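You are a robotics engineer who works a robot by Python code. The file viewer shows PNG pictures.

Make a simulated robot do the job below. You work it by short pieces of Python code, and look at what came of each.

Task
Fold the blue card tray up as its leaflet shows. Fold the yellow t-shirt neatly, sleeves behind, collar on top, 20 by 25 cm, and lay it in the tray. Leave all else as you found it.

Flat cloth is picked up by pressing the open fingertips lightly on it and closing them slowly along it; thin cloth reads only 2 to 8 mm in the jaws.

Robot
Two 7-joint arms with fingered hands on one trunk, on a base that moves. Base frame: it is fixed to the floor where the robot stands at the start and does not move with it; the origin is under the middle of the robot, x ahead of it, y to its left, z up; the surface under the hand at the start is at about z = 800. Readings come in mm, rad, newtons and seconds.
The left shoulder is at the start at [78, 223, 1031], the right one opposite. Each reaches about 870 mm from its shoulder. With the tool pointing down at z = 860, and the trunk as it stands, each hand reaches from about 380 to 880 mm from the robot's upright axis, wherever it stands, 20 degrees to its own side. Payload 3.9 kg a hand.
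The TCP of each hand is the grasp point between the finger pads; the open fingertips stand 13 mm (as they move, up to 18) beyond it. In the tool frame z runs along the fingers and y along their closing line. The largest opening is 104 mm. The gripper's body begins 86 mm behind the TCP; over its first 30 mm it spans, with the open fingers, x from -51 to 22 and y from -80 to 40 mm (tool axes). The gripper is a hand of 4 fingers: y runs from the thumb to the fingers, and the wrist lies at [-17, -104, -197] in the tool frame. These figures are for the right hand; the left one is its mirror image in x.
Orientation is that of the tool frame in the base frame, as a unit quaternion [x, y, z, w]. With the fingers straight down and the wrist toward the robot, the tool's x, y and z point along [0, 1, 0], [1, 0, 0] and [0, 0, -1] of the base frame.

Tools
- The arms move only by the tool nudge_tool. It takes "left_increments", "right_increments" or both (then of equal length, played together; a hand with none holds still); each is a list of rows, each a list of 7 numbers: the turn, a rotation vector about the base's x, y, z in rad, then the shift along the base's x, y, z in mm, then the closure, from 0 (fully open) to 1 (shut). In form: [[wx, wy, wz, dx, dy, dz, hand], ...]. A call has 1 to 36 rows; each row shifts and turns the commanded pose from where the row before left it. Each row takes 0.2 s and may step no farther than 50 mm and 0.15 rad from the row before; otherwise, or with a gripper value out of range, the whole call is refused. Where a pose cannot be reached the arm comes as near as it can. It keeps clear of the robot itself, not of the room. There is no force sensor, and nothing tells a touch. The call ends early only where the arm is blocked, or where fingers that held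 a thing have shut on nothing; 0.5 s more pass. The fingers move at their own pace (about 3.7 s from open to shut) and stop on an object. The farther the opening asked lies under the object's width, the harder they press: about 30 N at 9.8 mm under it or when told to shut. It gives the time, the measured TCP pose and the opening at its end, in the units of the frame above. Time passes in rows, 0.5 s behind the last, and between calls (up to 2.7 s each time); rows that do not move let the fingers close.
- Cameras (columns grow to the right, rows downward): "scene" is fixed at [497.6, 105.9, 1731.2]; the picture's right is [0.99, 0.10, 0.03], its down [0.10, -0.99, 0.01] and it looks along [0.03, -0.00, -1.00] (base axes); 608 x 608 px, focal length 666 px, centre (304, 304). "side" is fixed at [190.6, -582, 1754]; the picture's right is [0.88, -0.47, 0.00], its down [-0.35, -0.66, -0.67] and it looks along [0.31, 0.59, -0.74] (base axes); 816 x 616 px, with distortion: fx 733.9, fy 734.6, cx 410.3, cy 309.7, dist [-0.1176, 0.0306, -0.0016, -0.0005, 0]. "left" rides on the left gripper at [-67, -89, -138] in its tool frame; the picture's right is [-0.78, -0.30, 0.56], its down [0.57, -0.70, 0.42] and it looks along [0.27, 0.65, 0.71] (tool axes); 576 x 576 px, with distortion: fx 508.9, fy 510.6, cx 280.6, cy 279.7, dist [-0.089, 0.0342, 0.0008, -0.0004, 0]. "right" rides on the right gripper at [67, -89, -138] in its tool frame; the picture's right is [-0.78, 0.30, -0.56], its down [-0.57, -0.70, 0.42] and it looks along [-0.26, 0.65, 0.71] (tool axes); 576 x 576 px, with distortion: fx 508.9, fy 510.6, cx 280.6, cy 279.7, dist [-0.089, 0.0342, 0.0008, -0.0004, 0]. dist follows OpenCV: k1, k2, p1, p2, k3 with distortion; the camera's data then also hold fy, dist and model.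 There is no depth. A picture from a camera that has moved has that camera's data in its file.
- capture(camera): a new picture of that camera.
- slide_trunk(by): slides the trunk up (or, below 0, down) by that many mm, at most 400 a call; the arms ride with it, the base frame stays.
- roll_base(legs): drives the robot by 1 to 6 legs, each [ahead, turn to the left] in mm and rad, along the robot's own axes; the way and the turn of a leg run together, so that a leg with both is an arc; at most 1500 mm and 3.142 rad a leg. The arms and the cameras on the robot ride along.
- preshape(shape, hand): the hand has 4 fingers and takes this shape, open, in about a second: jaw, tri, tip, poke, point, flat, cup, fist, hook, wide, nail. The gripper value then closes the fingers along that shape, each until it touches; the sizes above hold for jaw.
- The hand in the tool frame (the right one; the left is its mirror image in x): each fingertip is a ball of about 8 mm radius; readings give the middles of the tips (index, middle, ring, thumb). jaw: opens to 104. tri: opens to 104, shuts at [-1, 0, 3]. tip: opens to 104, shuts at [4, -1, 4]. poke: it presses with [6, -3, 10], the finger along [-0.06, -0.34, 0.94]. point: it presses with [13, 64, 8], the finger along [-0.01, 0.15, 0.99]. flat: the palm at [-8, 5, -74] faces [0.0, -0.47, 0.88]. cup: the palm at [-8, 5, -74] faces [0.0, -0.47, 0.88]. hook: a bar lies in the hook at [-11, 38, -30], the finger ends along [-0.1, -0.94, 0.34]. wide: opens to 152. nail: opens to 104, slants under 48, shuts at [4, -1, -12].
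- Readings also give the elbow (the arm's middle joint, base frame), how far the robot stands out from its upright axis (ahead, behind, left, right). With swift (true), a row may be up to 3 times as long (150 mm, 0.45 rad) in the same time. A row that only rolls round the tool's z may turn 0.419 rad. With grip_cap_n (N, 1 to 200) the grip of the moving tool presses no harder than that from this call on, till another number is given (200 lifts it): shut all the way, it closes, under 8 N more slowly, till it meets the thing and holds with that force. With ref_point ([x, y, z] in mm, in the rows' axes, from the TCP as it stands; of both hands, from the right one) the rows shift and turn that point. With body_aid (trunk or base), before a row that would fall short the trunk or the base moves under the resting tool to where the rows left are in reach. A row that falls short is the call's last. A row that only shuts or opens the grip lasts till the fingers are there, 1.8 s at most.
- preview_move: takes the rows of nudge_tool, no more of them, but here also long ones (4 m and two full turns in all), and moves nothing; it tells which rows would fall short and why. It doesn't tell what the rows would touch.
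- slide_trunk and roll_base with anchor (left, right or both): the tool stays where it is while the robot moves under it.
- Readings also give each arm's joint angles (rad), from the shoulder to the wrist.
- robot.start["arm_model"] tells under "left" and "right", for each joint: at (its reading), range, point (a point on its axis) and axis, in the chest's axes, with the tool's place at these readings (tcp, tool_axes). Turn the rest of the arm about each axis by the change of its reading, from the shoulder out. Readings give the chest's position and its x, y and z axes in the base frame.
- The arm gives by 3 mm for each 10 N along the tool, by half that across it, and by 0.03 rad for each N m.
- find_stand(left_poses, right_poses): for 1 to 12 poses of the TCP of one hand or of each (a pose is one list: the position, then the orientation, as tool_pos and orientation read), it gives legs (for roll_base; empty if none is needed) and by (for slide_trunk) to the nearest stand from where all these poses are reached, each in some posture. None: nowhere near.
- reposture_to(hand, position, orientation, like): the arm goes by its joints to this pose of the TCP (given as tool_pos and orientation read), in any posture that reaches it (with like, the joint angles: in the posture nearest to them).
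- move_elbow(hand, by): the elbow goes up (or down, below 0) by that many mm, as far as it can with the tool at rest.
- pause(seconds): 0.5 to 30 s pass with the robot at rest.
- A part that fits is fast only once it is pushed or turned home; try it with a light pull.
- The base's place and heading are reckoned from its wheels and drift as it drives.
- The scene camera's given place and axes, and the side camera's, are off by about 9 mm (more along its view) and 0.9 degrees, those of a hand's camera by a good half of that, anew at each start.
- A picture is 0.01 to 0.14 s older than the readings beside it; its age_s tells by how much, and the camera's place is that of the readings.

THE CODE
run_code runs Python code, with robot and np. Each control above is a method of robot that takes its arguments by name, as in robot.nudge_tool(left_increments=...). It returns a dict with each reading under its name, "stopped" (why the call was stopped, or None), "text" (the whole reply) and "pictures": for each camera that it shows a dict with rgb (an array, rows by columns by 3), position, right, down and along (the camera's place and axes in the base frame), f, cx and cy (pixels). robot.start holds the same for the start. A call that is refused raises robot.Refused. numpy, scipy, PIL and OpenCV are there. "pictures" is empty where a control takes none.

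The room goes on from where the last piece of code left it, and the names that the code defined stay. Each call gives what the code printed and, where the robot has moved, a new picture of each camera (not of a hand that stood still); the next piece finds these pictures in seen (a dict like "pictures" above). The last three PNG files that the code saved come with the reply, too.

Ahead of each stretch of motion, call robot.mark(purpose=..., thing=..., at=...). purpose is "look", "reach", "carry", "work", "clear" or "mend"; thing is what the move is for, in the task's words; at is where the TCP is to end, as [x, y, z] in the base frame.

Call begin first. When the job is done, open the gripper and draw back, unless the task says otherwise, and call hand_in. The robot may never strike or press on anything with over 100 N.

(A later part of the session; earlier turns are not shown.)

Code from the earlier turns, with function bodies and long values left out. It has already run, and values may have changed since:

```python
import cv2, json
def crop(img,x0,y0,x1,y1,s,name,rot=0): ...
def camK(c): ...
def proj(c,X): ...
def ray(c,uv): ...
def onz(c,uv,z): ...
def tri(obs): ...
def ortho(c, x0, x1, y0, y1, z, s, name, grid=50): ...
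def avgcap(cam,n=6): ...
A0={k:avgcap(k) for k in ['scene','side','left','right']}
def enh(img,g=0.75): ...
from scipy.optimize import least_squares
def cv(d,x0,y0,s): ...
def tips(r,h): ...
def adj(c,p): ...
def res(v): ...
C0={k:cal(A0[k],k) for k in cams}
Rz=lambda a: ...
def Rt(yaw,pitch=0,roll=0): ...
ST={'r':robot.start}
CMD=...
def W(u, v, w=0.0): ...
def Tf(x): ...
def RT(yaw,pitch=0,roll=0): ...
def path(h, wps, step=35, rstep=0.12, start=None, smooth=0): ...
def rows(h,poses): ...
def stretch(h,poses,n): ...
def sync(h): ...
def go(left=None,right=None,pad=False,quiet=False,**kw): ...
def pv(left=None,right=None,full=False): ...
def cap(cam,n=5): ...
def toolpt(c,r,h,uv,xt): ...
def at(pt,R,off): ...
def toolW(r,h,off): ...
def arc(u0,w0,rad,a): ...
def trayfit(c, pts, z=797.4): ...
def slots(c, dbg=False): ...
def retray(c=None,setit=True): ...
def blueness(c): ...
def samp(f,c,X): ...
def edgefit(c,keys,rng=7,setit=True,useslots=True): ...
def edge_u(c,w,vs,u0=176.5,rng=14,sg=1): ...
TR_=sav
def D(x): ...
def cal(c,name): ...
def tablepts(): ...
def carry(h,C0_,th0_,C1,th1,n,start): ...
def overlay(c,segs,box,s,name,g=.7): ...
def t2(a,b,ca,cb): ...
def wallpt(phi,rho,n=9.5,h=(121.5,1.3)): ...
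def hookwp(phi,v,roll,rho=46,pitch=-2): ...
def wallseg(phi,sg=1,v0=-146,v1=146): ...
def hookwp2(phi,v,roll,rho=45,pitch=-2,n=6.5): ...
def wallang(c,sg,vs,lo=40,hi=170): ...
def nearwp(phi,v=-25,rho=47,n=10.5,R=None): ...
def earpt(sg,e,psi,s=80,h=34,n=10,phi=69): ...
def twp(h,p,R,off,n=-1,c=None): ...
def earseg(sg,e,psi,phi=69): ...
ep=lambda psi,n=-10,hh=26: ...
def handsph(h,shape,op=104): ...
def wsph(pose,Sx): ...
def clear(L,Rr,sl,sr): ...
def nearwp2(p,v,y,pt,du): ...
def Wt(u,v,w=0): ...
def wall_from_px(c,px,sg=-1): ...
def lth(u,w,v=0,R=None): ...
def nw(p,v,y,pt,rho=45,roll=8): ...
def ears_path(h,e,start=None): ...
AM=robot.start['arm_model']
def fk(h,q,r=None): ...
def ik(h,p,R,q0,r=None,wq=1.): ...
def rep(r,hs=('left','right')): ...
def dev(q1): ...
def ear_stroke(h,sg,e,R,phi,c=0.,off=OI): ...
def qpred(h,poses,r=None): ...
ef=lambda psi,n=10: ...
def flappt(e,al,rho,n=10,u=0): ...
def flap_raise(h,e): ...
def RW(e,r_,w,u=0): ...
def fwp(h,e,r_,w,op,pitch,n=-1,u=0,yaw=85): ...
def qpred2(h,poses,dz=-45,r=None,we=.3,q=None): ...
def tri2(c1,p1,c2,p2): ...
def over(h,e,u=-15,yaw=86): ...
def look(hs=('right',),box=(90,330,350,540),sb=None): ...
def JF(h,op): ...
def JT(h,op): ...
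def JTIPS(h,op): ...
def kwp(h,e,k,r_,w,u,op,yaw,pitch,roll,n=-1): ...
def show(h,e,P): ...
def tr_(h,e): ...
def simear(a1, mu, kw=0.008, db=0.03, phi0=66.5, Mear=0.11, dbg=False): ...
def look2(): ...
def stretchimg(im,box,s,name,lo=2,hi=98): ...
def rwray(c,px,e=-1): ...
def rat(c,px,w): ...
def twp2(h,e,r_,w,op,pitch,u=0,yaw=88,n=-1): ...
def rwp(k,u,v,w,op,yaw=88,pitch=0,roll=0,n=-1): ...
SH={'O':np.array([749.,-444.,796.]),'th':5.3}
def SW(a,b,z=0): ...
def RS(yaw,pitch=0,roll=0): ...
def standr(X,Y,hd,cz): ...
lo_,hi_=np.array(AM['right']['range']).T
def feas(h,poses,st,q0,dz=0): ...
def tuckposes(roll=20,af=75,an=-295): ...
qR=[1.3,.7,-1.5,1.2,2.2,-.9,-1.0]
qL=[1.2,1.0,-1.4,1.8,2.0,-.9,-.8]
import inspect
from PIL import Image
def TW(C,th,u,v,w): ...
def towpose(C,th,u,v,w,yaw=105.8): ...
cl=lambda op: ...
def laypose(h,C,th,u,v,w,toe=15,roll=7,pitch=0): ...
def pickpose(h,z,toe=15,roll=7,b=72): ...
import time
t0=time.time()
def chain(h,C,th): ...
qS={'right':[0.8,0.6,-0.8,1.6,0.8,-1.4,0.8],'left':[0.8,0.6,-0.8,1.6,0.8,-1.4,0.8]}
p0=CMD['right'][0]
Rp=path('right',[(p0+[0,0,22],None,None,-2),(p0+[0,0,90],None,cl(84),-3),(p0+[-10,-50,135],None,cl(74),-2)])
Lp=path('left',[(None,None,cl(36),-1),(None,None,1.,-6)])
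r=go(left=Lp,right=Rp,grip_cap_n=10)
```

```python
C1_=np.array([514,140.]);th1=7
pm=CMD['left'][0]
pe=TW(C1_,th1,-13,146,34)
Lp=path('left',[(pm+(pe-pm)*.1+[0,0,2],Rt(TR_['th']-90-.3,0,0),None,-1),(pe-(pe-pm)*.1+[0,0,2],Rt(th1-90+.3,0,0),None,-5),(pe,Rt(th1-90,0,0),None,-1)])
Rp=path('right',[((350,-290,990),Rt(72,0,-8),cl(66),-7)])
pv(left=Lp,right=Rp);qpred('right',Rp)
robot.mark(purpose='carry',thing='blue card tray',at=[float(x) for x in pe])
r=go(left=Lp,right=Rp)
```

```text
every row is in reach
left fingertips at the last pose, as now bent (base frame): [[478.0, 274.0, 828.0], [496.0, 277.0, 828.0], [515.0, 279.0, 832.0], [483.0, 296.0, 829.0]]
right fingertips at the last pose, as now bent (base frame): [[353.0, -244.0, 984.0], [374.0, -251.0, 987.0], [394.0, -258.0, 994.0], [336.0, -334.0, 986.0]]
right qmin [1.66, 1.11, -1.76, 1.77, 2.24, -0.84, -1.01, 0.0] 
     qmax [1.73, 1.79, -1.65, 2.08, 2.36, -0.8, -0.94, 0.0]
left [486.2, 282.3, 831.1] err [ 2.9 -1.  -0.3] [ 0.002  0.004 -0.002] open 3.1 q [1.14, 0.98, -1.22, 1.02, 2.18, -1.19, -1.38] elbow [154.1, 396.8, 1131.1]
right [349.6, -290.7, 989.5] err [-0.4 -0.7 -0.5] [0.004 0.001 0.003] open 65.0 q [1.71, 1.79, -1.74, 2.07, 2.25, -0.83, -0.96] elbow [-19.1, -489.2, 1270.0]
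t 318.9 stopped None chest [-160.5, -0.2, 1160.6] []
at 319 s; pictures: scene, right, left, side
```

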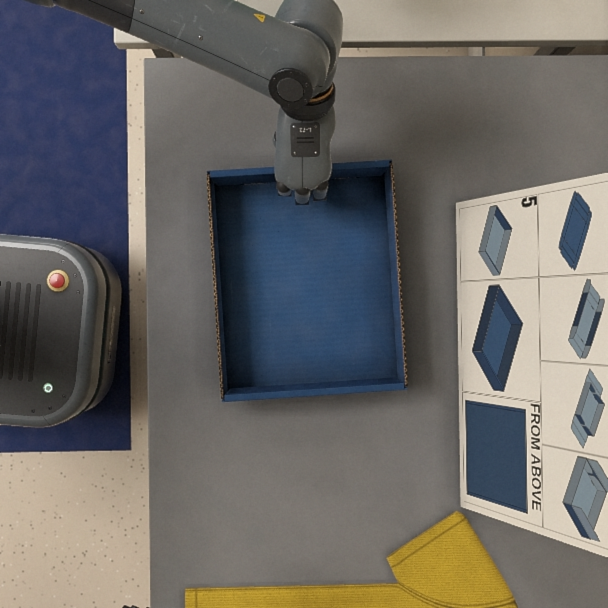

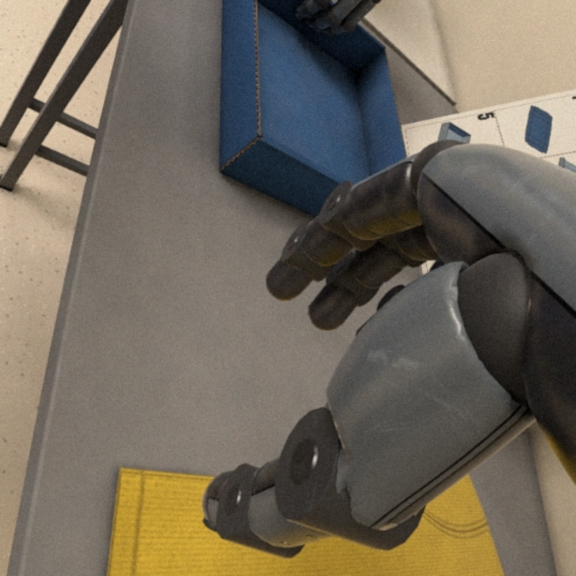

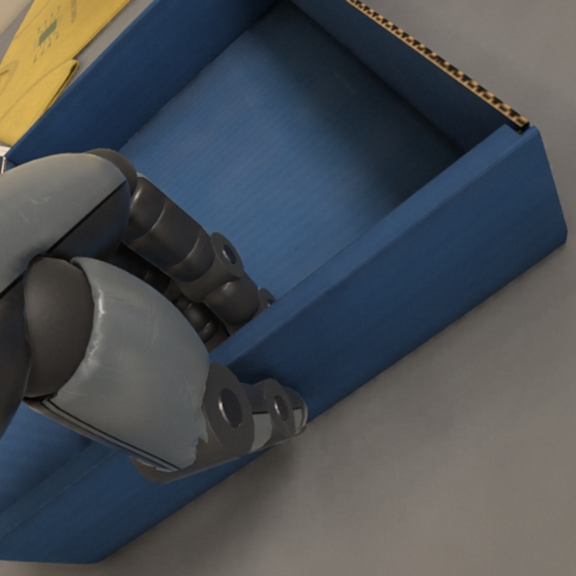

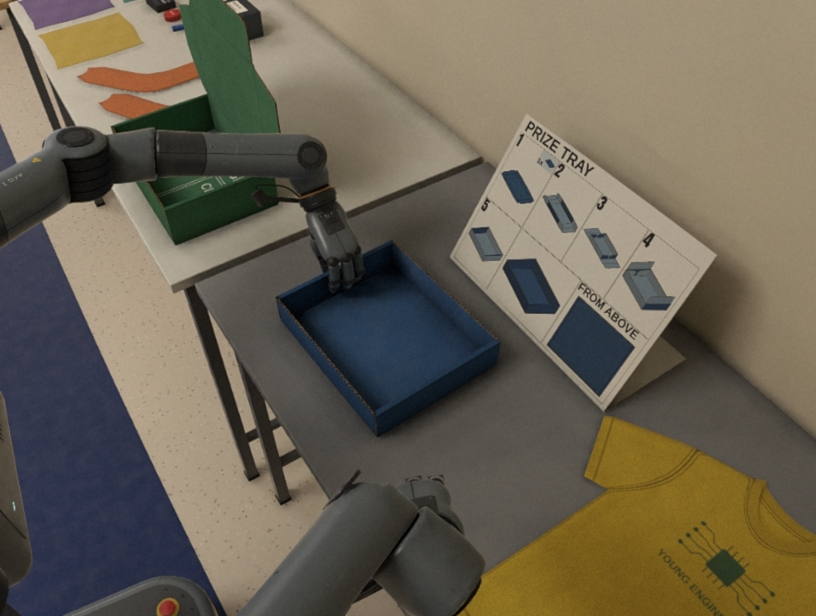

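```python
p0=CMD['left'][0]
Lp=path('left',[(None,None,cl(26),-4),(p0+[0,0,55],None,cl(38),-2),(p0+[-25,-30,115],None,cl(48),-2),((300,40,1000),Rt(-95,0,0),cl(66),-6)])
pv(left=Lp);qpred('left',Lp);print(clear(Lp,[CMD['right']],'jaw','jaw'))
robot.mark(purpose='clear',thing='blue card tray',at=[300,40,1000])
r=go(left=Lp,grip_cap_n=200)
c=cap('scene');s=cap('side');l=cap('left');rr=cap('right')
Image.fromarray(l['rgb']).resize((1152,1152),Image.BICUBIC).save('l.png')
stretchimg(c['rgb'],(190,140,430,420),4,'t.png')
```

```text
every row is in reach
left fingertips at the last pose, as now bent (base frame): [[293.0, 32.0, 996.0], [311.0, 31.0, 996.0], [330.0, 29.0, 1000.0], [302.0, 53.0, 997.0]]
left qmin [1.13, 1.0, -1.22, 1.05, 2.06, -1.22, -1.37, 0.0] 
     qmax [1.42, 1.31, -1.2, 2.15, 2.21, -0.96, -0.56, 0.0]
[499, 499, 499, 499, 493, 488, 467, 446, 405, 365, 327, 291, 253, 217]
left [302.1, 38.3, 998.9] err [ 2.1 -1.7 -1.1] [ 0.002  0.006 -0.005] open 68.2 q [1.45, 1.23, -1.24, 2.13, 2.08, -0.96, -0.57] elbow [126.2, 427.0, 1226.0]
t 323.6 stopped None chest [-160.5, -0.7, 1158.7] []
at 324 s; pictures: scene, left, side, l.png, t.png
```

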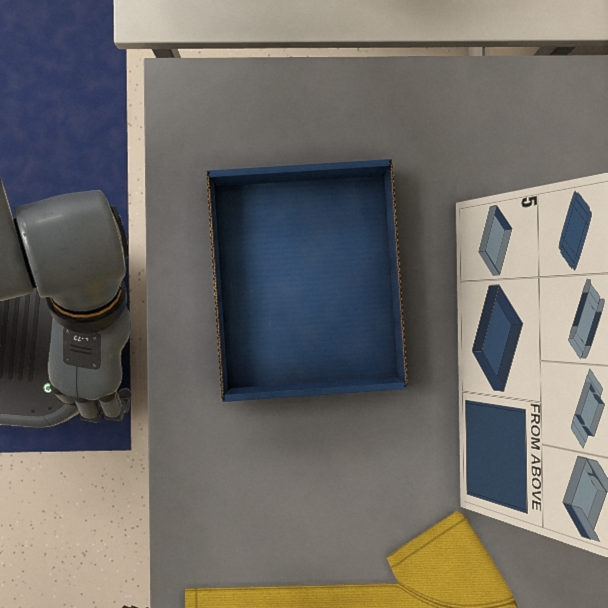

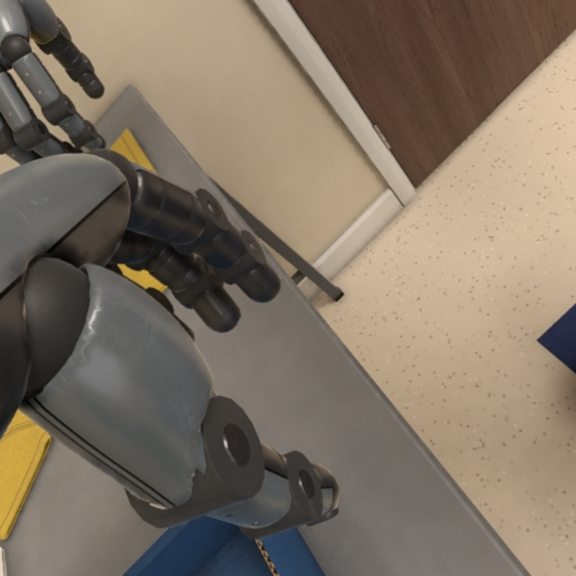

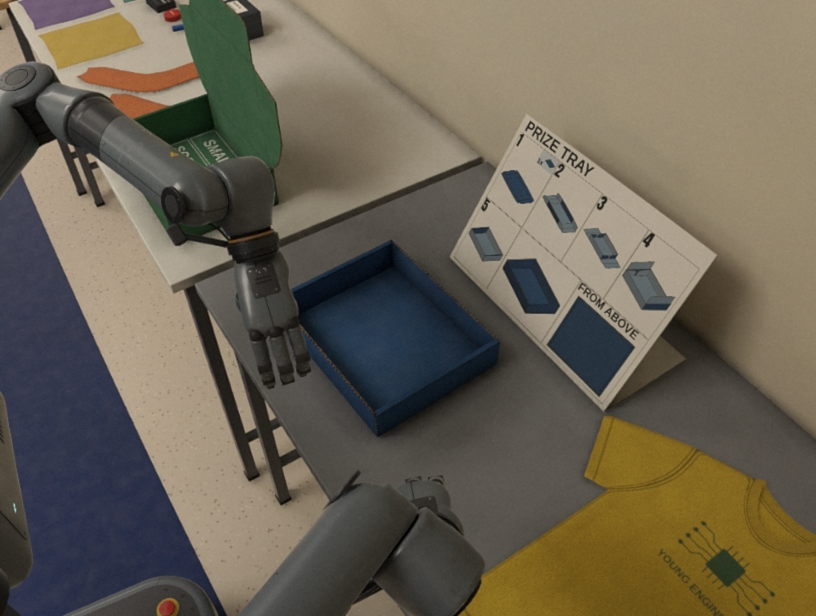

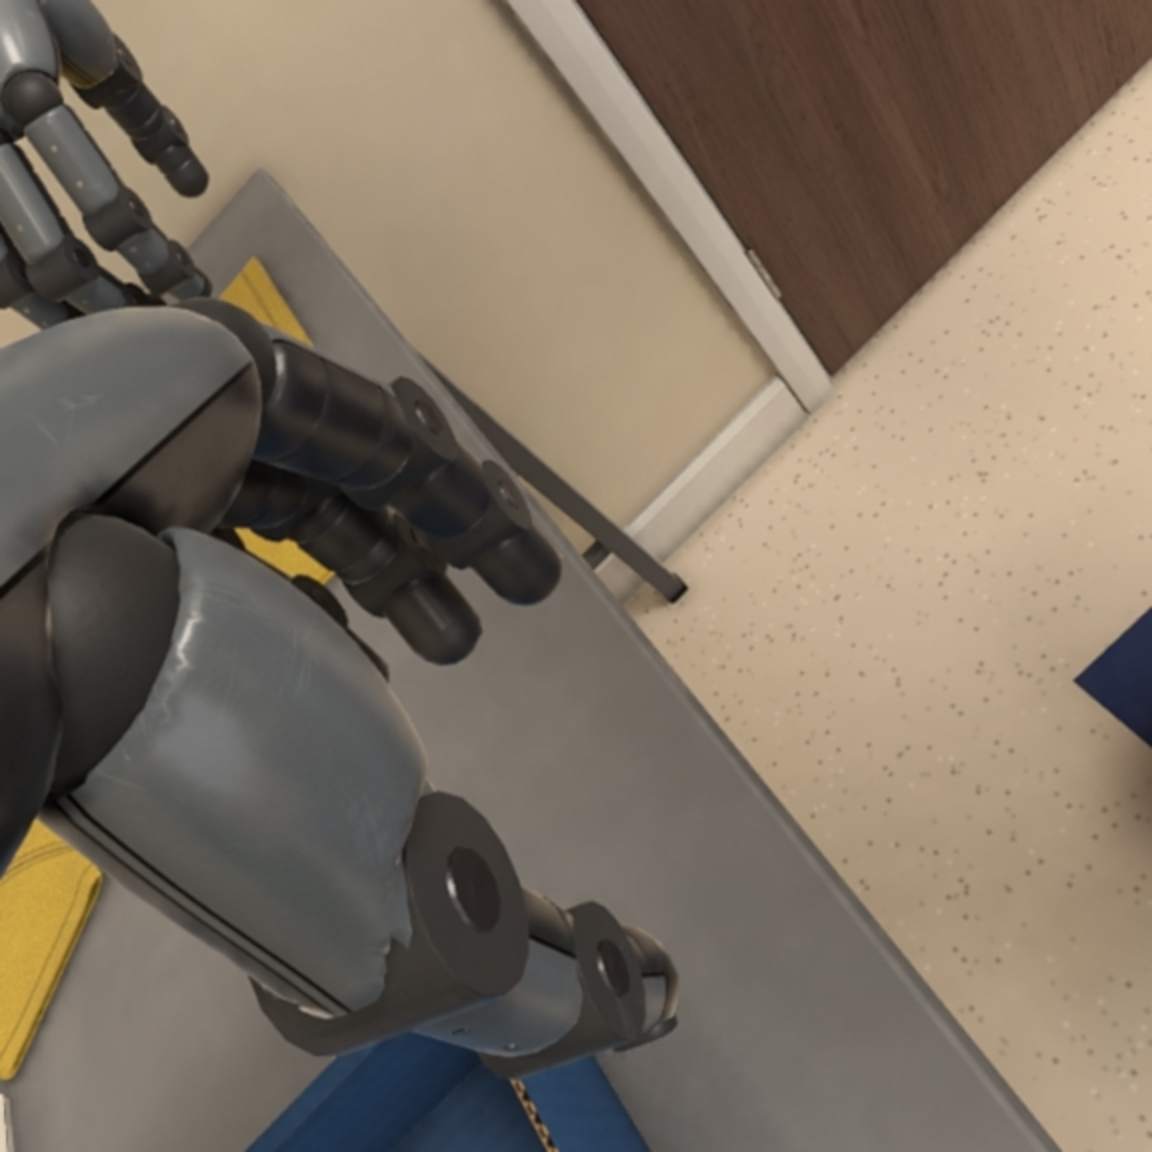

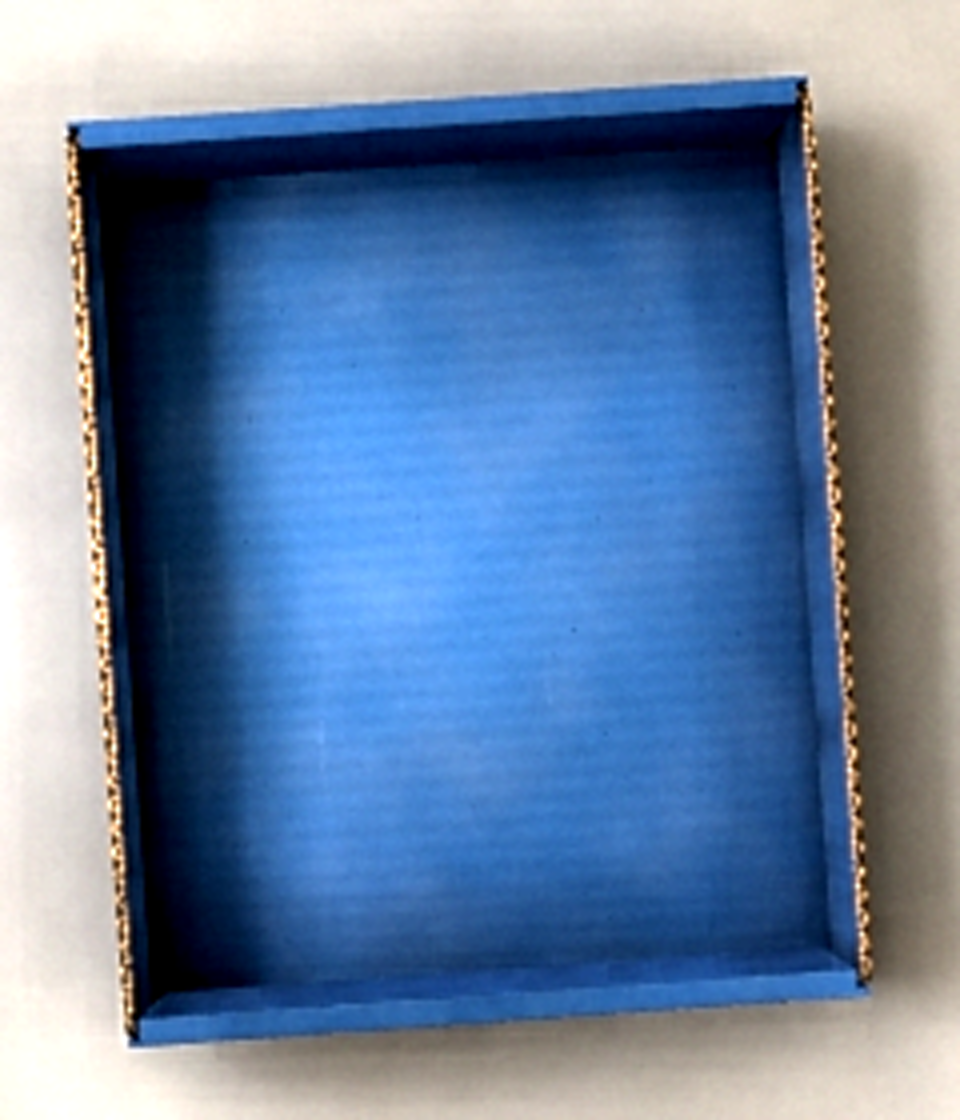

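```python
print('wall base',onz(l,np.array([(812,412),(835,376),(1150,62),(660,565)])/2,0).round())
print('leg foot',onz(l,np.array([(678,597)])/2,0).round())
print('table corner, edge',onz(l,np.array([(260,172),(190,247),(590,570),(1050,1140)])/2,796).round())
print('hem corner',onz(l,np.array([(254,257)])/2,797).round(),SW(-346,-182).round())
print('carpet corner',onz(l,np.array([(1074,680)])/2,0).round(), onz(c,[(131,450)],0).round())
px={(-121.5,150):(190+72/4,140+124/4),(121.5,150):(190+803/4,140+76/4),(121.5,-150):(190+868/4,140+994/4),(-121.5,-150):(190+131/4,140+1046/4)}
px={k:(v[0]-.5,v[1]-.5) for k,v in px.items()}
f=trayfit(c,px,797.4+60);print(f)
TR_['C']=np.r_[f[0][:2],797.4];TR_['th']=f[1]
print(ST['r']['text'].split('stands out')[1][:60])
```

```text
wall base [[ 124. -829.    0.]
 [  66. -853.    0.]
 [-551. -923.    0.]
 [ 428. -791.    0.]]
leg foot [[ 432. -726.    0.]]
table corner, edge [[ 398. -776.  796.]
 [ 491. -771.  796.]
 [ 325. -166.  796.]
 [ 295.  108.  796.]]
hem corner [[ 432. -655.  797.]] [ 421. -657.  796.]
carpet corner [[ 119. -298.    0.]] [[ 122. -299.    0.]]
(array([518.47360869, 139.14230502, 857.4       ]), np.float64(8.463217916331937), np.float64(2.970624473439784))
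: [570.0, 240.0, 490.0, 560.0]
chest position: [-160.5, -0.7
at 324 s; pictures: none, as the robot has not moved
```

```python
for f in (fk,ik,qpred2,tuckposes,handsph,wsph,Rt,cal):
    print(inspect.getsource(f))
print(type(C0),type(A0),list(C0.keys()) if hasattr(C0,'keys') else '')
print(robot.start['text'][:1500])
Image.fromarray(np.hstack([np.pad(robot.start['pictures']['scene']['rgb'],((0,8),(0,0),(0,0))),robot.start['pictures']['side']['rgb']])).save('st.png')
```

```text
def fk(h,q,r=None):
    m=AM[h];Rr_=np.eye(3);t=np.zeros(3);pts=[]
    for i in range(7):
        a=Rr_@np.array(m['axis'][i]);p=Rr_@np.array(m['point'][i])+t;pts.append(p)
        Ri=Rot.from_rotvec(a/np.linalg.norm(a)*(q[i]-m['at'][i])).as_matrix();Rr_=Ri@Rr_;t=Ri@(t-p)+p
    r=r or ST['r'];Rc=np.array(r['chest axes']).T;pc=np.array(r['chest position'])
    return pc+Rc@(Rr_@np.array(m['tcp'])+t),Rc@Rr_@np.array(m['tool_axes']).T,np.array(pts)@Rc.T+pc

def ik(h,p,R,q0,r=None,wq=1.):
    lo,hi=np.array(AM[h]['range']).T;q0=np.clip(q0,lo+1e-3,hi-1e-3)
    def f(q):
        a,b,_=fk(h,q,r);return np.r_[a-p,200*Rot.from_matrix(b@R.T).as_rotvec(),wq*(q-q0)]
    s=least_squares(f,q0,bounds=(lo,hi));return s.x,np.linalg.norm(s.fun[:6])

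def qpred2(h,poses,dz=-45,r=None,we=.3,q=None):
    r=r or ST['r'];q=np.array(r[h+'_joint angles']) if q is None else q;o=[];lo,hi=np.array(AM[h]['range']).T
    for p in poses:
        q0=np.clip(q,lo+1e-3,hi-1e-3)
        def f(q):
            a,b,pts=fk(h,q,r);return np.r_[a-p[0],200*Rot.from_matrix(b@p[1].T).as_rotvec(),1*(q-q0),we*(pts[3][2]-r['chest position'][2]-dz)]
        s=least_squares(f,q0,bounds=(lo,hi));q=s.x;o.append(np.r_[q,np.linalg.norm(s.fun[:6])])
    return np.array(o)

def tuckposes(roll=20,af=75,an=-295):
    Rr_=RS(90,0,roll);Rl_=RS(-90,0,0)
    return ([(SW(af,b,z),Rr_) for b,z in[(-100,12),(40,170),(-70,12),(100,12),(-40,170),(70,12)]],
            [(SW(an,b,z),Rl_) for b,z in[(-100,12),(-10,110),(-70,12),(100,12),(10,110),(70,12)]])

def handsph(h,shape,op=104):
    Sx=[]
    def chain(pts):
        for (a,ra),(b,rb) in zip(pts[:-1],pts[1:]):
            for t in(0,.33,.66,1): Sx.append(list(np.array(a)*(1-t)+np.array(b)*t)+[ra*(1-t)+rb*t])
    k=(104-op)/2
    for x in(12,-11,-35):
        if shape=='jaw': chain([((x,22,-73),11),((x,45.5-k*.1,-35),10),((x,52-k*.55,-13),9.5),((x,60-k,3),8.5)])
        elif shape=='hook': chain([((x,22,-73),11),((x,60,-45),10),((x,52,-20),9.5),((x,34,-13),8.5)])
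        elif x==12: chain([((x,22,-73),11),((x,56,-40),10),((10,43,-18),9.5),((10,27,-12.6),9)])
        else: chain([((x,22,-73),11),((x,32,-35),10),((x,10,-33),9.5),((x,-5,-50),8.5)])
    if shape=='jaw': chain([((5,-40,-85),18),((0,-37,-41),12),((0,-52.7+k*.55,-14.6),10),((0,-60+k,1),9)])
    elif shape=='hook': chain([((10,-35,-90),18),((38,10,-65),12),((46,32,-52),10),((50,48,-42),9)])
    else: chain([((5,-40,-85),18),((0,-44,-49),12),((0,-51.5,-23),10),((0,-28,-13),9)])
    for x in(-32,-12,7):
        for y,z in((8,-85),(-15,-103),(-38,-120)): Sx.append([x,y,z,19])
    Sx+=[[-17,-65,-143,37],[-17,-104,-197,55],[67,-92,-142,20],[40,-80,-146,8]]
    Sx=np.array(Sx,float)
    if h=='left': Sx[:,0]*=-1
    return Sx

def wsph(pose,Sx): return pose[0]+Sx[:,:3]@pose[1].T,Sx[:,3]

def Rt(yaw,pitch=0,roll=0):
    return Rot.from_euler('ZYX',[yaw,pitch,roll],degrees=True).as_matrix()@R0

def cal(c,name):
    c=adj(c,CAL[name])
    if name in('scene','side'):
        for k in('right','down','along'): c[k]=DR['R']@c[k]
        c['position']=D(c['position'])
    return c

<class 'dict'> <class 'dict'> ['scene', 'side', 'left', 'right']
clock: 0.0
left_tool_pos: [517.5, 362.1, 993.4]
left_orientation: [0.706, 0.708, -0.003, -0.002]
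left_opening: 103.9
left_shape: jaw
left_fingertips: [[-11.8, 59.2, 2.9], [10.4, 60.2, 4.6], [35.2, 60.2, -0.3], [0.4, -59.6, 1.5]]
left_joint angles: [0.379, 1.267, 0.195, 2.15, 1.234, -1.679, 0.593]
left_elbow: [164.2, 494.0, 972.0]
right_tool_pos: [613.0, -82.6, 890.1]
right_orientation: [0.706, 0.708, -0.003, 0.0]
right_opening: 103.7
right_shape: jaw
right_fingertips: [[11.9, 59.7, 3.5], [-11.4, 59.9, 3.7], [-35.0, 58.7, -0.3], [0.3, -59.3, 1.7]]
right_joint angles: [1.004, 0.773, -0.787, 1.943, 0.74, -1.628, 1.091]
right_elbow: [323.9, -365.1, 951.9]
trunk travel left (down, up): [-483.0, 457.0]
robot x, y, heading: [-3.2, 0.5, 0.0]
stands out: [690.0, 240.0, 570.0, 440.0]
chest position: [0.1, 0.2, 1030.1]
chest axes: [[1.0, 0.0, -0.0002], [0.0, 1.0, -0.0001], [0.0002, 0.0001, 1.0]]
at 324 s; pictures: st.png
```

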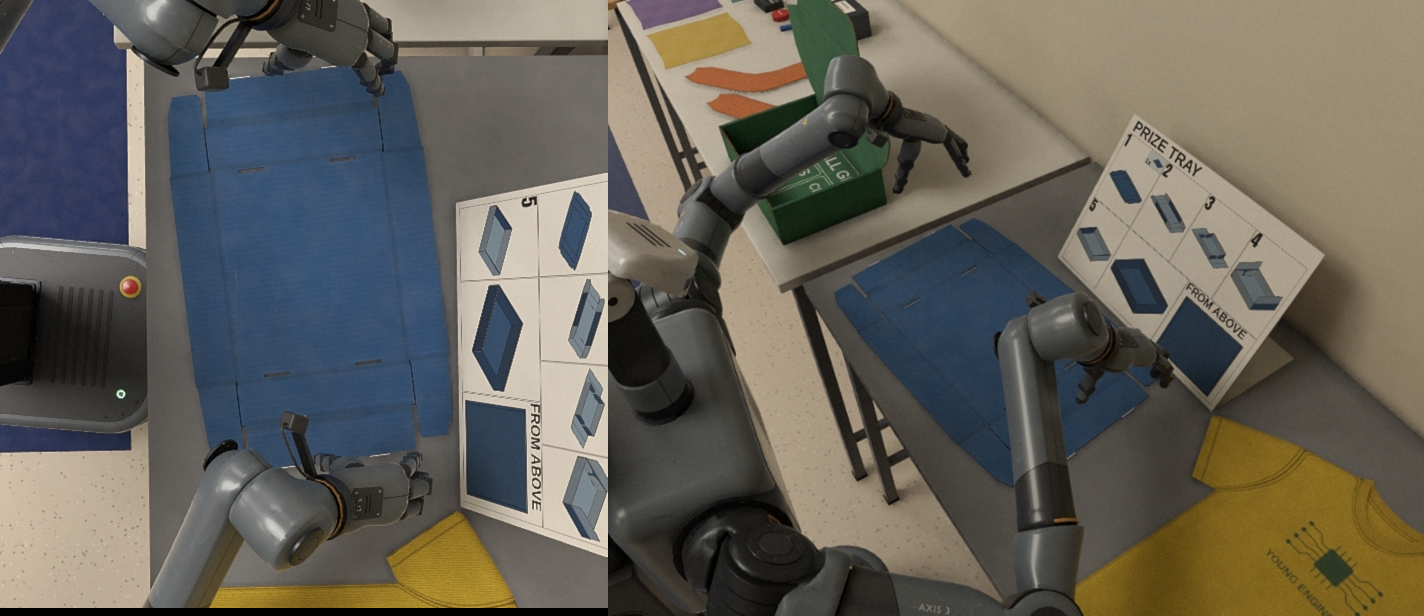

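```python
sd0=cal(robot.start['pictures']['side'],'side') if 'dist' in robot.start['pictures']['side'] else A0['side']
for z in(1080,1130): print(z,onz(sd0,[(112,320),(167,500)],z).round().tolist())
print('column',onz(cal(robot.start['pictures']['scene'],'scene'),[(40,283),(33,380)],330).round().tolist())
RSH=Rz(np.radians(SH['th']))
def AB(p): return (np.asarray(p,float)-SH['O'])@RSH
# leaflet as a point cloud
e0,e1=np.array([718,269,796.]),np.array([757,-152,796.]);nx=np.array([.996,.092,0])
LEAF=np.array([e0+(e1-e0)*s+nx*175*t+[0,0,305*t] for s in np.linspace(0,1,15) for t in np.linspace(0,1,12)])
def armsph(h,q,st):
    p,R,pts=fk(h,q,st);o=[]
    for a,b,ra,rb in((pts[1],pts[3],70,60),(pts[3],pts[5],60,52)):
        for t in np.linspace(0,1,6): o.append(np.r_[a+(b-a)*t,ra+(rb-ra)*t])
    P,rad=wsph([p,R],handsph(h,'jaw',60))
    return np.vstack([o,np.c_[P,rad]])
# fast IK (numeric jacobian, min joint change)
def fk2(h,q,st):
    m=AM[h];Rr_=np.eye(3);t=np.zeros(3);P=[];A=[]
    for i in range(7):
        a=Rr_@AX[h][i];p=Rr_@PT[h][i]+t;P.append(p);A.append(a)
        Ri=cv2.Rodrigues(a*(q[i]-m['at'][i]))[0];Rr_=Ri@Rr_;t=Ri@(t-p)+p
    Rc=np.array(st['chest axes']).T;pc=np.array(st['chest position'])
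    return pc+Rc@(Rr_@np.array(m['tcp'])+t),Rc@Rr_@np.array(m['tool_axes']).T,np.array(P)@Rc.T+pc,np.array(A)@Rc.T
AX={h:np.array([np.array(a)/np.linalg.norm(a) for a in AM[h]['axis']]) for h in AM};PT={h:np.array(AM[h]['point'],float) for h in AM}
def ik2(h,p,R,q,st,it=12):
    q=np.array(q,float);lo,hi=np.array(AM[h]['range']).T
    for _ in range(it):
        a,b,P,A=fk2(h,q,st);e=np.r_[p-a,200*cv2.Rodrigues(R@b.T)[0].ravel()]
        if np.linalg.norm(e)<.3: break
        J=np.vstack([np.cross(A,a-P).T,200*A.T]);w=np.ones(7)
        for k in range(2):
            Jw=J*w;dq=w*(Jw.T@np.linalg.solve(Jw@Jw.T+60*np.eye(6),e))
            bad=((q+dq<lo+.05)&(dq<0))|((q+dq>hi-.05)&(dq>0))
            if not bad.any(): break
            w[bad]=0.01
        q=np.clip(q+dq*min(1,.3/max(np.abs(dq).max(),1e-9)),lo+.03,hi-.03)
    a,b,P,A=fk2(h,q,st)
    return q,np.linalg.norm(np.r_[p-a,200*cv2.Rodrigues(R@b.T)[0].ravel()])
def sim(h,poses,st,q=None,step=70):
    q=np.array(ST['r'][h+'_joint angles'] if q is None else q);p,R,_,_=fk2(h,q,st);out=[]
    for w in poses:
        for x in path(h,[(w[0],w[1],0)],step=step,rstep=.3,start=[p,R,0]): q,e=ik2(h,x[0],x[1],q,st)
        p,R=w[0],w[1];Sx=armsph(h,q,st)
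        wall=(AB(Sx[:,:3])[:,1]-Sx[:,3]).min()+322
        leaf=(np.linalg.norm(Sx[:,None,:3]-LEAF[None],axis=2)-Sx[:,3:]).min()
        out.append(np.r_[q,e,wall,leaf])
    return np.array(out)
def summ(o):
    m=np.minimum(o[:,:7]-lo_,hi_-o[:,:7])
    return 'err%3d m%.2f(j%d) q6max%5.2f wall%4d leaf%4d'%(o[:,7].max(),m.min(),np.unravel_index(m.argmin(),m.shape)[1]+1,o[:,5].max(),o[:,8].min(),o[:,9].min())
def tk(a,R,far): 
    return [(SW(a,b,z),R) for b,z in([(-100,150),(-100,12),(50,175),(-70,12),(100,12),(-50,175),(70,12)] if far else [(-100,150),(-100,12),(-10,110),(-70,12),(100,12),(10,110),(70,12)])]
t0=time.time()
for st_ in((130,-200,-30),(160,-250,-20),(160,-250,0),(170,-330,0),(170,-330,-20),(130,-300,10),(170,-380,15),(170,-330,20)):
    st=standr(*st_,1160);print(st_)
    print('   R far +90 ',summ(sim('right',tk(75,RS(90,0,-20),1),st)),'| L near -90',summ(sim('left',tk(-295,RS(-90,0,0),0),st)))
    print('   L far -90 ',summ(sim('left',tk(75,RS(-90,0,20),1),st)),'| R near +90',summ(sim('right',tk(-295,RS(90,0,0),0),st)),'| R near -90',summ(sim('right',[(SW(-295,-50,200),RS(0))]+tk(-295,RS(-90,0,0),0),st)))
print(time.time()-t0)
```

```text
1080 [[133.0, 118.0, 1080.0], [127.0, -159.0, 1080.0]]
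1130 [[137.0, 66.0, 1130.0], [132.0, -190.0, 1130.0]]
column [[-20.0, 109.0, 330.0], [-19.0, -92.0, 330.0]]
(130, -200, -30)
   R far +90  err 73 m0.34(j2) q6max-0.90 wall  98 leaf 138 | L near -90 err  0 m0.10(j4) q6max-0.70 wall 168 leaf 231
   L far -90  err  0 m0.77(j4) q6max-0.32 wall 168 leaf  85 | R near +90 err  0 m0.38(j5) q6max-0.58 wall  52 leaf 322 | R near -90 err 21 m0.03(j3) q6max-0.43 wall  83 leaf 299
(160, -250, -20)
   R far +90  err 17 m0.30(j4) q6max-1.09 wall  63 leaf 137 | L near -90 err  0 m0.09(j4) q6max-0.59 wall 168 leaf 235
   L far -90  err  0 m0.72(j4) q6max-0.33 wall 168 leaf  85 | R near +90 err  0 m0.11(j4) q6max-0.31 wall -10 leaf 322 | R near -90 err 76 m0.03(j3) q6max-0.69 wall  -1 leaf 297
(160, -250, 0)
   R far +90  err  0 m0.31(j5) q6max-0.51 wall  63 leaf 136 | L near -90 err  0 m0.26(j4) q6max-0.59 wall 168 leaf 291
   L far -90  err 90 m0.03(j3) q6max-0.48 wall 176 leaf  53 | R near +90 err132 m0.03(j3) q6max-0.01 wall   3 leaf 322 | R near -90 err118 m0.03(j4) q6max-0.17 wall  17 leaf 300
(170, -330, 0)
   R far +90  err  0 m0.43(j5) q6max-0.40 wall  -9 leaf 136 | L near -90 err  0 m0.07(j4) q6max-0.49 wall 168 leaf 281
   L far -90  err  0 m0.40(j2) q6max-0.40 wall 168 leaf  85 | R near +90 err 35 m0.03(j3) q6max 0.21 wall -74 leaf 322 | R near -90 err191 m0.03(j1) q6max-0.14 wall -71 leaf 297
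(170, -330, -20)
   R far +90  err  0 m0.35(j4) q6max-0.75 wall  52 leaf 137 | L near -90 err 11 m0.03(j4) q6max-0.34 wall 168 leaf 220
   L far -90  err  0 m0.54(j4) q6max-0.27 wall 168 leaf  85 | R near +90 err  0 m0.09(j4) q6max 0.01 wall -86 leaf 322 | R near -90 err 91 m0.03(j4) q6max-0.33 wall  46 leaf 300
(130, -300, 10)
   R far +90  err  0 m0.26(j5) q6max-0.44 wall  35 leaf 136 | L near -90 err  0 m0.31(j4) q6max-0.48 wall 168 leaf 330
   L far -90  err 76 m0.07(j4) q6max-0.31 wall 194 leaf  85 | R near +90 err 16 m0.03(j5) q6max 0.54 wall -17 leaf 321 | R near -90 err135 m0.03(j3) q6max-0.25 wall -28 leaf 299
(170, -380, 15)
   R far +90  err  0 m0.38(j5) q6max-0.16 wall -52 leaf 136 | L near -90 err  0 m0.13(j4) q6max-0.44 wall 168 leaf 330
   L far -90  err 17 m0.05(j2) q6max-0.61 wall 168 leaf  85 | R near +90 err102 m0.03(j4) q6max 0.08 wall -58 leaf 293 | R near -90 err203 m0.03(j1) q6max-0.21 wall -90 leaf 282
(170, -330, 20)
   R far +90  err  0 m0.16(j5) q6max-0.19 wall  -8 leaf 136 | L near -90 err  0 m0.27(j4) q6max-0.45 wall 168 leaf 330
   L far -90  err 72 m0.10(j2) q6max-0.27 wall 209 leaf  85 | R near +90 err 71 m0.03(j2) q6max-0.03 wall  -7 leaf 287 | R near -90 err173 m0.03(j2) q6max-0.93 wall  25 leaf 269
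1.4426655769348145
at 324 s; pictures: none, as the robot has not moved
```

```python
def tk2(a,R,H):
    return [(SW(a,b,z),R) for b,z in[(-100,170),(-100,12),(-100+H+20,H),(-100,12),(-140,20),(70,12),(70-H-10,H-20),(70,12),(110,20)]]
Ct=TR_['C'][:2];tht=TR_['th']
for cz in(1160,1230):
 for st_ in((130,-200,-30),(110,-170,-32),(140,-150,-38),(130,-120,-40),(100,-200,-28),(150,-180,-35),(90,-140,-30)):
    st=standr(*st_,cz)
    oL=sim('left',tk2(80,RS(-90,0,0),185)+[pickpose('left',120),pickpose('left',12),pickpose('left',330)],st)
    oR=sim('right',tk2(-300,RS(90,0,0),130)+[pickpose('right',120),pickpose('right',12),pickpose('right',330)],st)
    print(cz,st_,'\n   L',summ(oL[:9]),'|',summ(oL[9:]),'\n   R',summ(oR[:9]),'|',summ(oR[9:]))
    for hd in(50,65):
        st2=standr(st_[0],st_[1],hd,cz)
        print('      lay',hd,'L',summ(sim('left',chain('left',Ct,tht),st2,oL[-1,:7])),'R',summ(sim('right',chain('right',Ct,tht),st2,oR[-1,:7])))
```

```text
1160 (130, -200, -30) 
   L err 37 m0.36(j4) q6max-0.71 wall 149 leaf  38 | err  0 m0.12(j6) q6max-1.43 wall 350 leaf 201 
   R err  0 m0.34(j4) q6max-0.56 wall  23 leaf 323 | err  0 m0.39(j5) q6max-0.19 wall 124 leaf 345
      lay 50 L err  0 m0.06(j6) q6max-1.85 wall 671 leaf 249 R err  0 m0.33(j5) q6max-0.42 wall 429 leaf 105
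      lay 65 L err  0 m0.08(j6) q6max-1.82 wall 671 leaf 249 R err  0 m0.21(j3) q6max-0.40 wall 438 leaf 106
1160 (110, -170, -32) 
   L err 58 m0.36(j4) q6max-0.67 wall 162 leaf  38 | err  0 m0.16(j6) q6max-1.41 wall 350 leaf 201 
   R err  0 m0.35(j5) q6max-0.67 wall  23 leaf 323 | err  0 m0.35(j5) q6max-0.36 wall 128 leaf 345
      lay 50 L err  0 m0.18(j6) q6max-1.74 wall 671 leaf 249 R err  0 m0.30(j5) q6max-0.48 wall 437 leaf 105
      lay 65 L err  0 m0.07(j6) q6max-1.80 wall 671 leaf 249 R err  0 m0.13(j3) q6max-0.48 wall 443 leaf 105
1160 (140, -150, -38) 
   L err 52 m0.03(j5) q6max-0.65 wall 148 leaf  38 | err  0 m0.08(j6) q6max-1.48 wall 350 leaf 183 
   R err  0 m0.36(j5) q6max-0.72 wall  23 leaf 323 | err  0 m0.34(j5) q6max-0.41 wall 128 leaf 345
      lay 50 L err  0 m0.11(j6) q6max-1.81 wall 671 leaf 249 R err  0 m0.31(j5) q6max-0.40 wall 438 leaf 105
      lay 65 L err  0 m0.08(j6) q6max-1.82 wall 671 leaf 249 R err  0 m0.09(j3) q6max-0.47 wall 426 leaf 105
1160 (130, -120, -40) 
   L err 58 m0.41(j4) q6max-0.58 wall 156 leaf  38 | err  0 m0.13(j6) q6max-1.46 wall 350 leaf 184 
   R err  0 m0.36(j5) q6max-0.81 wall  23 leaf 323 | err  0 m0.32(j5) q6max-0.56 wall 128 leaf 345
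      lay 50 L err  0 m0.07(j6) q6max-1.84 wall 671 leaf 249 R err  0 m0.31(j5) q6max-0.44 wall 443 leaf 105
      lay 65 L err  0 m0.07(j6) q6max-1.79 wall 671 leaf 249 R err  0 m0.06(j3) q6max-0.58 wall 423 leaf 105
1160 (100, -200, -28) 
   L err 63 m0.40(j4) q6max-0.56 wall 163 leaf  38 | err  0 m0.10(j6) q6max-1.36 wall 350 leaf 201 
   R err  0 m0.35(j5) q6max-0.60 wall  23 leaf 323 | err  0 m0.36(j5) q6max-0.26 wall 128 leaf 345
      lay 50 L err  0 m0.11(j6) q6max-1.80 wall 671 leaf 249 R err  0 m0.30(j5) q6max-0.51 wall 433 leaf 105
      lay 65 L err  0 m0.08(j6) q6max-1.79 wall 671 leaf 249 R err  0 m0.27(j3) q6max-0.48 wall 446 leaf 105
1160 (150, -180, -35) 
   L err 89 m0.27(j4) q6max-0.78 wall 139 leaf  38 | err  0 m0.10(j6) q6max-1.47 wall 350 leaf 184 
   R err  0 m0.36(j5) q6max-0.62 wall  23 leaf 323 | err  0 m0.37(j5) q6max-0.26 wall 128 leaf 345
      lay 50 L err  0 m0.11(j6) q6max-1.80 wall 671 leaf 249 R err  0 m0.33(j5) q6max-0.36 wall 434 leaf 105
      lay 65 L err  0 m0.08(j6) q6max-1.83 wall 671 leaf 249 R err  0 m0.10(j3) q6max-0.38 wall 430 leaf 105
1160 (90, -140, -30) 
   L err 90 m0.36(j4) q6max-0.50 wall 181 leaf  38 | err  0 m0.10(j6) q6max-1.37 wall 350 leaf 201 
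   R err  0 m0.35(j5) q6max-0.74 wall  23 leaf 323 | err  0 m0.33(j5) q6max-0.48 wall 128 leaf 345
      lay 50 L err  0 m0.06(j6) q6max-1.82 wall 671 leaf 249 R err  0 m0.28(j5) q6max-0.54 wall 447 leaf 105
      lay 65 L err  0 m0.08(j6) q6max-1.76 wall 671 leaf 249 R err  0 m0.05(j3) q6max-0.58 wall 448 leaf 105
1230 (130, -200, -30) 
   L err 66 m0.26(j4) q6max-0.52 wall 163 leaf  38 | err  0 m0.11(j6) q6max-1.32 wall 350 leaf 201 
   R err  0 m0.40(j4) q6max-0.47 wall  23 leaf 323 | err  0 m0.33(j5) q6max-0.16 wall 128 leaf 345
      lay 50 L err  0 m0.12(j6) q6max-1.78 wall 671 leaf 249 R err  0 m0.31(j5) q6max-0.35 wall 456 leaf 105
      lay 65 L err  0 m0.08(j6) q6max-1.75 wall 671 leaf 249 R err  0 m0.26(j3) q6max-0.30 wall 480 leaf 105
1230 (110, -170, -32) 
   L err 77 m0.25(j4) q6max-0.44 wall 164 leaf  38 | err  0 m0.18(j6) q6max-1.30 wall 350 leaf 201 
   R err  0 m0.41(j5) q6max-0.60 wall  23 leaf 323 | err  0 m0.31(j5) q6max-0.36 wall 128 leaf 345
      lay 50 L err  0 m0.18(j6) q6max-1.73 wall 671 leaf 249 R err  0 m0.28(j5) q6max-0.40 wall 464 leaf 105
      lay 65 L err  0 m0.07(j6) q6max-1.73 wall 671 leaf 249 R err  0 m0.17(j5) q6max-0.37 wall 493 leaf 106
1230 (140, -150, -38) 
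   L err 61 m0.32(j4) q6max-0.49 wall 150 leaf  38 | err  0 m0.10(j6) q6max-1.37 wall 350 leaf 201 
   R err  0 m0.41(j5) q6max-0.65 wall  23 leaf 323 | err  0 m0.32(j5) q6max-0.41 wall 128 leaf 345
      lay 50 L err  0 m0.12(j6) q6max-1.79 wall 671 leaf 249 R err  0 m0.31(j5) q6max-0.31 wall 467 leaf 105
      lay 65 L err  0 m0.07(j6) q6max-1.77 wall 671 leaf 249 R err  0 m0.08(j3) q6max-0.29 wall 494 leaf 105
1230 (130, -120, -40) 
   L err 71 m0.10(j5) q6max-0.54 wall 160 leaf  38 | err  0 m0.12(j6) q6max-1.37 wall 350 leaf 201 
   R err  0 m0.41(j5) q6max-0.75 wall  23 leaf 323 | err  0 m0.31(j5) q6max-0.57 wall 128 leaf 345
      lay 50 L err  0 m0.12(j7) q6max-1.77 wall 671 leaf 249 R err  0 m0.31(j5) q6max-0.35 wall 474 leaf 105
      lay 65 L err  0 m0.07(j6) q6max-1.74 wall 671 leaf 249 R err  0 m0.08(j3) q6max-0.34 wall 504 leaf 105
1230 (100, -200, -28) 
   L err 91 m0.42(j4) q6max-0.46 wall 166 leaf  38 | err  0 m0.09(j6) q6max-1.26 wall 350 leaf 201 
   R err  0 m0.41(j5) q6max-0.52 wall  23 leaf 323 | err  0 m0.29(j5) q6max-0.24 wall 128 leaf 345
      lay 50 L err  0 m0.07(j6) q6max-1.79 wall 671 leaf 249 R err  0 m0.27(j5) q6max-0.44 wall 458 leaf 105
      lay 65 L err  0 m0.07(j6) q6max-1.72 wall 671 leaf 249 R err  0 m0.17(j5) q6max-0.39 wall 486 leaf 105
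1230 (150, -180, -35) 
   L err 38 m0.38(j4) q6max-0.59 wall 145 leaf  38 | err  0 m0.06(j6) q6max-1.37 wall 350 leaf 201 
   R err  0 m0.42(j5) q6max-0.53 wall  23 leaf 323 | err  0 m0.34(j5) q6max-0.23 wall 128 leaf 345
      lay 50 L err  0 m0.07(j6) q6max-1.82 wall 671 leaf 249 R err  0 m0.32(j5) q6max-0.27 wall 462 leaf 105
      lay 65 L err  0 m0.09(j6) q6max-1.77 wall 671 leaf 249 R err  0 m0.15(j3) q6max-0.23 wall 483 leaf 106
1230 (90, -140, -30) 
   L err106 m0.38(j4) q6max-0.39 wall 186 leaf  38 | err  0 m0.10(j6) q6max-1.27 wall 350 leaf 201 
   R err  0 m0.39(j5) q6max-0.67 wall  23 leaf 323 | err  0 m0.29(j5) q6max-0.49 wall 128 leaf 345
      lay 50 L err  0 m0.07(j6) q6max-1.77 wall 671 leaf 249 R err  0 m0.26(j5) q6max-0.47 wall 475 leaf 105
      lay 65 L err  0 m0.07(j6) q6max-1.70 wall 671 leaf 249 R err  0 m0.06(j5) q6max-0.44 wall 512 leaf 105
at 324 s; pictures: none, as the robot has not moved
```

```python
def tk3(a,R,H):
    return [(SW(a,b,z),R) for b,z in[(100,170),(100,12),(100-H-20,H),(100,12),(140,20),(-70,12),(-70+H,H-20),(-70,12),(-110,20)]]
for st_ in((130,-200,-30),(140,-190,-28),(140,-210,-25),(150,-200,-30)):
  for rl in(12,20):
    st=standr(*st_,1160)
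    oL=sim('left',tk3(75,RS(-90,0,rl),185)+[pickpose('left',120),pickpose('left',12),pickpose('left',330)],st)
    oR=sim('right',tk3(-300,RS(90,0,0),130)+[pickpose('right',120),pickpose('right',12),pickpose('right',330)],st)
    print(st_,rl,'\n   L',summ(oL[:9]),'q4',oL[:9,3].round(1).tolist(),'|',summ(oL[9:]),'\n   R',summ(oR[:9]),'q4',oR[:9,3].round(1).tolist(),'|',summ(oR[9:]))
R=RS(-90,0,20);print(AB(SW(0,0,0)+R@np.array([17,-104,-197])).round(),[(R@t)[2].round(1) for t in JTIPS('left',60)])
```

```text
(130, -200, -30) 12 
   L err  0 m0.50(j4) q6max-0.43 wall 158 leaf  49 q4 [1.7, 1.6, 1.0, 1.6, 1.7, 0.9, 1.8, 0.9, 0.5] | err  0 m0.25(j4) q6max-1.25 wall 350 leaf 201 
   R err  0 m0.27(j4) q6max-0.53 wall  48 leaf 311 q4 [2.2, 2.1, 2.0, 2.1, 2.2, 1.8, 2.2, 1.8, 1.7] | err  0 m0.45(j3) q6max-0.19 wall 118 leaf 345
(130, -200, -30) 20 
   L err  0 m0.62(j4) q6max-0.34 wall 158 leaf  69 q4 [1.9, 1.7, 1.1, 1.7, 1.8, 1.1, 1.9, 1.1, 0.9] | err  0 m0.26(j4) q6max-1.29 wall 350 leaf 201 
   R err  0 m0.27(j4) q6max-0.53 wall  48 leaf 311 q4 [2.2, 2.1, 2.0, 2.1, 2.2, 1.8, 2.2, 1.8, 1.7] | err  0 m0.45(j3) q6max-0.19 wall 118 leaf 345
(140, -190, -28) 12 
   L err  5 m0.41(j4) q6max-0.43 wall 161 leaf  49 q4 [1.7, 1.6, 0.9, 1.6, 1.7, 0.9, 1.8, 0.9, 0.4] | err  0 m0.22(j6) q6max-1.36 wall 350 leaf 201 
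   R err  0 m0.21(j4) q6max-0.51 wall  53 leaf 311 q4 [2.3, 2.2, 2.0, 2.2, 2.2, 1.9, 2.2, 1.9, 1.8] | err  0 m0.41(j3) q6max-0.16 wall 118 leaf 345
(140, -190, -28) 20 
   L err  0 m0.63(j4) q6max-0.36 wall 158 leaf  69 q4 [1.8, 1.7, 1.1, 1.7, 1.8, 1.0, 1.9, 1.0, 0.8] | err  0 m0.29(j4) q6max-1.30 wall 350 leaf 201 
   R err  0 m0.21(j4) q6max-0.51 wall  53 leaf 311 q4 [2.3, 2.2, 2.0, 2.2, 2.2, 1.9, 2.2, 1.9, 1.8] | err  0 m0.41(j3) q6max-0.16 wall 118 leaf 345
(140, -210, -25) 12 
   L err  3 m0.40(j4) q6max-0.45 wall 160 leaf  49 q4 [1.7, 1.6, 0.9, 1.6, 1.7, 0.9, 1.8, 0.9, 0.4] | err  0 m0.24(j6) q6max-1.35 wall 350 leaf 201 
   R err  0 m0.15(j4) q6max-0.45 wall  31 leaf 311 q4 [2.4, 2.2, 2.1, 2.2, 2.3, 2.0, 2.3, 2.0, 1.9] | err  0 m0.27(j3) q6max-0.03 wall 104 leaf 345
(140, -210, -25) 20 
   L err  0 m0.65(j4) q6max-0.36 wall 158 leaf  69 q4 [1.8, 1.7, 1.1, 1.7, 1.8, 1.1, 1.9, 1.1, 0.8] | err  0 m0.28(j4) q6max-1.29 wall 350 leaf 201 
   R err  0 m0.15(j4) q6max-0.45 wall  31 leaf 311 q4 [2.4, 2.2, 2.1, 2.2, 2.3, 2.0, 2.3, 2.0, 1.9] | err  0 m0.27(j3) q6max-0.03 wall 104 leaf 345
(150, -200, -30) 12 
   L err  0 m0.65(j4) q6max-0.40 wall 158 leaf  49 q4 [1.8, 1.7, 1.1, 1.7, 1.8, 1.1, 1.9, 1.1, 0.8] | err  0 m0.21(j4) q6max-1.32 wall 350 leaf 201 
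   R err  0 m0.20(j4) q6max-0.49 wall  44 leaf 311 q4 [2.3, 2.2, 2.1, 2.2, 2.2, 1.9, 2.3, 1.9, 1.8] | err  0 m0.38(j3) q6max-0.12 wall 114 leaf 345
(150, -200, -30) 20 
   L err  0 m0.54(j4) q6max-0.35 wall 158 leaf  69 q4 [1.9, 1.8, 1.3, 1.7, 1.8, 1.2, 2.0, 1.2, 1.0] | err  0 m0.21(j4) q6max-1.36 wall 350 leaf 200 
   R err  0 m0.20(j4) q6max-0.49 wall  44 leaf 311 q4 [2.3, 2.2, 2.1, 2.2, 2.2, 1.9, 2.3, 1.9, 1.8] | err  0 m0.38(j3) q6max-0.12 wall 114 leaf 345
[-51. 104. 191.] [np.float64(-8.2), np.float64(-0.1), np.float64(11.1), np.float64(-2.3)]
at 324 s; pictures: none, as the robot has not moved
```

```python
STAND=(135,-195,-30)
def rel2cur(pose,stand,cur=None):
    cur=cur or ST['r']['robot x, y, heading'];Ra=Rz(np.radians(stand[2]));Rb=Rz(cur[2]);M=Rb@Ra.T
    return (np.array([cur[0],cur[1],0])+M@(pose[0]-np.array([stand[0],stand[1],0])),M@pose[1])
def arc(s,legs,n=12):
    x,y,h=s;o=[]
    for d,t in legs:
        for i in range(n):
            hm=h+t/n/2;x+=d/n*np.cos(hm);y+=d/n*np.sin(hm);h+=t/n;o.append((x,y,h))
    return np.array(o)
cur=ST['r']['robot x, y, heading']
sol=least_squares(lambda v:(arc(cur,[(60,v[0]),(v[1],v[2])])[-1]-[STAND[0],STAND[1],np.radians(STAND[2])])*[1,1,300],[-.7,300,.2]).x
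LEGS=[[60,float(sol[0])],[float(sol[1]),float(sol[2])]];print(LEGS)
pl=rel2cur((SW(30,70,190),RS(-90,0,15)),STAND);pr=rel2cur((SW(-300,90,170),RS(90,0,0)),STAND)
print(pl[0],pr[0])
Lp=path('left',[(pl[0],pl[1],cl(62),-10)]);Rp=path('right',[(np.array([300,-190,980.]),Rt(95,0,-3),cl(62),-4),(pr[0],pr[1],cl(62),-6)],smooth=1)
print(clear(Lp,Rp,'jaw','jaw'));pv(left=Lp,right=Rp)
oL=qpred('left',Lp);oR=qpred('right',Rp)
for x,y,hd in arc(cur,LEGS)[::3].tolist()+[arc(cur,LEGS)[-1]]:
    st=standr(x,y,np.degrees(hd),1160);Sx=np.vstack([armsph('left',oL[-1,:7],st),armsph('right',oR[-1,:7],st)])
    print(round(x),round(y),round(np.degrees(hd)),'wall',round((AB(Sx[:,:3])[:,1]-Sx[:,3]).min()+322),'leaf',round((np.linalg.norm(Sx[:,None,:3]-LEAF[None],axis=2)-Sx[:,3:]).min()),'ymax',round((Sx[:,1]+Sx[:,3]).max()),'zmin',round((Sx[:,2]-Sx[:,3]).min()))
```

```text
[[60, -0.7234500169965591], [296.2722743361213, 0.2028512413982637]]
[481.06828505 162.90347009 986.        ] [199.6638818  -10.62336308 966.        ]
[207, 195, 183, 169, 163, 168, 184, 200, 184, 174]
every row is in reach
left fingertips at the last pose, as now bent (base frame): [[498.0, 125.0, 979.0], [514.0, 137.0, 985.0], [532.0, 147.0, 994.0], [459.0, 197.0, 983.0]]
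right fingertips at the last pose, as now bent (base frame): [[166.0, 16.0, 962.0], [184.0, 29.0, 962.0], [202.0, 42.0, 965.0], [223.0, -45.0, 962.0]]
left qmin [1.43, 1.27, -1.42, 1.91, 1.44, -0.93, -0.53, 0.0] 
     qmax [1.45, 1.33, -1.26, 2.13, 2.03, -0.73, -0.01, 0.0]
right qmin [1.73, 1.13, -1.74, 2.1, 2.28, -0.94, -1.1, 0.0] 
     qmax [1.78, 1.75, -1.59, 2.26, 2.39, -0.86, -0.99, 0.0]
-155 -1 -4 wall 358 leaf 253 ymax 481 zmin 956
-140 -3 -14 wall 318 leaf 243 ymax 418 zmin 956
-126 -8 -24 wall 291 leaf 254 ymax 341 zmin 956
-113 -16 -35 wall 277 leaf 304 ymax 252 zmin 956
-86 -38 -41 wall 257 leaf 329 ymax 179 zmin 956
-29 -85 -38 wall 202 leaf 285 ymax 157 zmin 956
31 -129 -35 wall 151 leaf 245 ymax 138 zmin 956
93 -170 -32 wall 105 leaf 214 ymax 121 zmin 956
135 -195 -30 wall 76 leaf 198 ymax 111 zmin 956
at 324 s; pictures: scene, side
```

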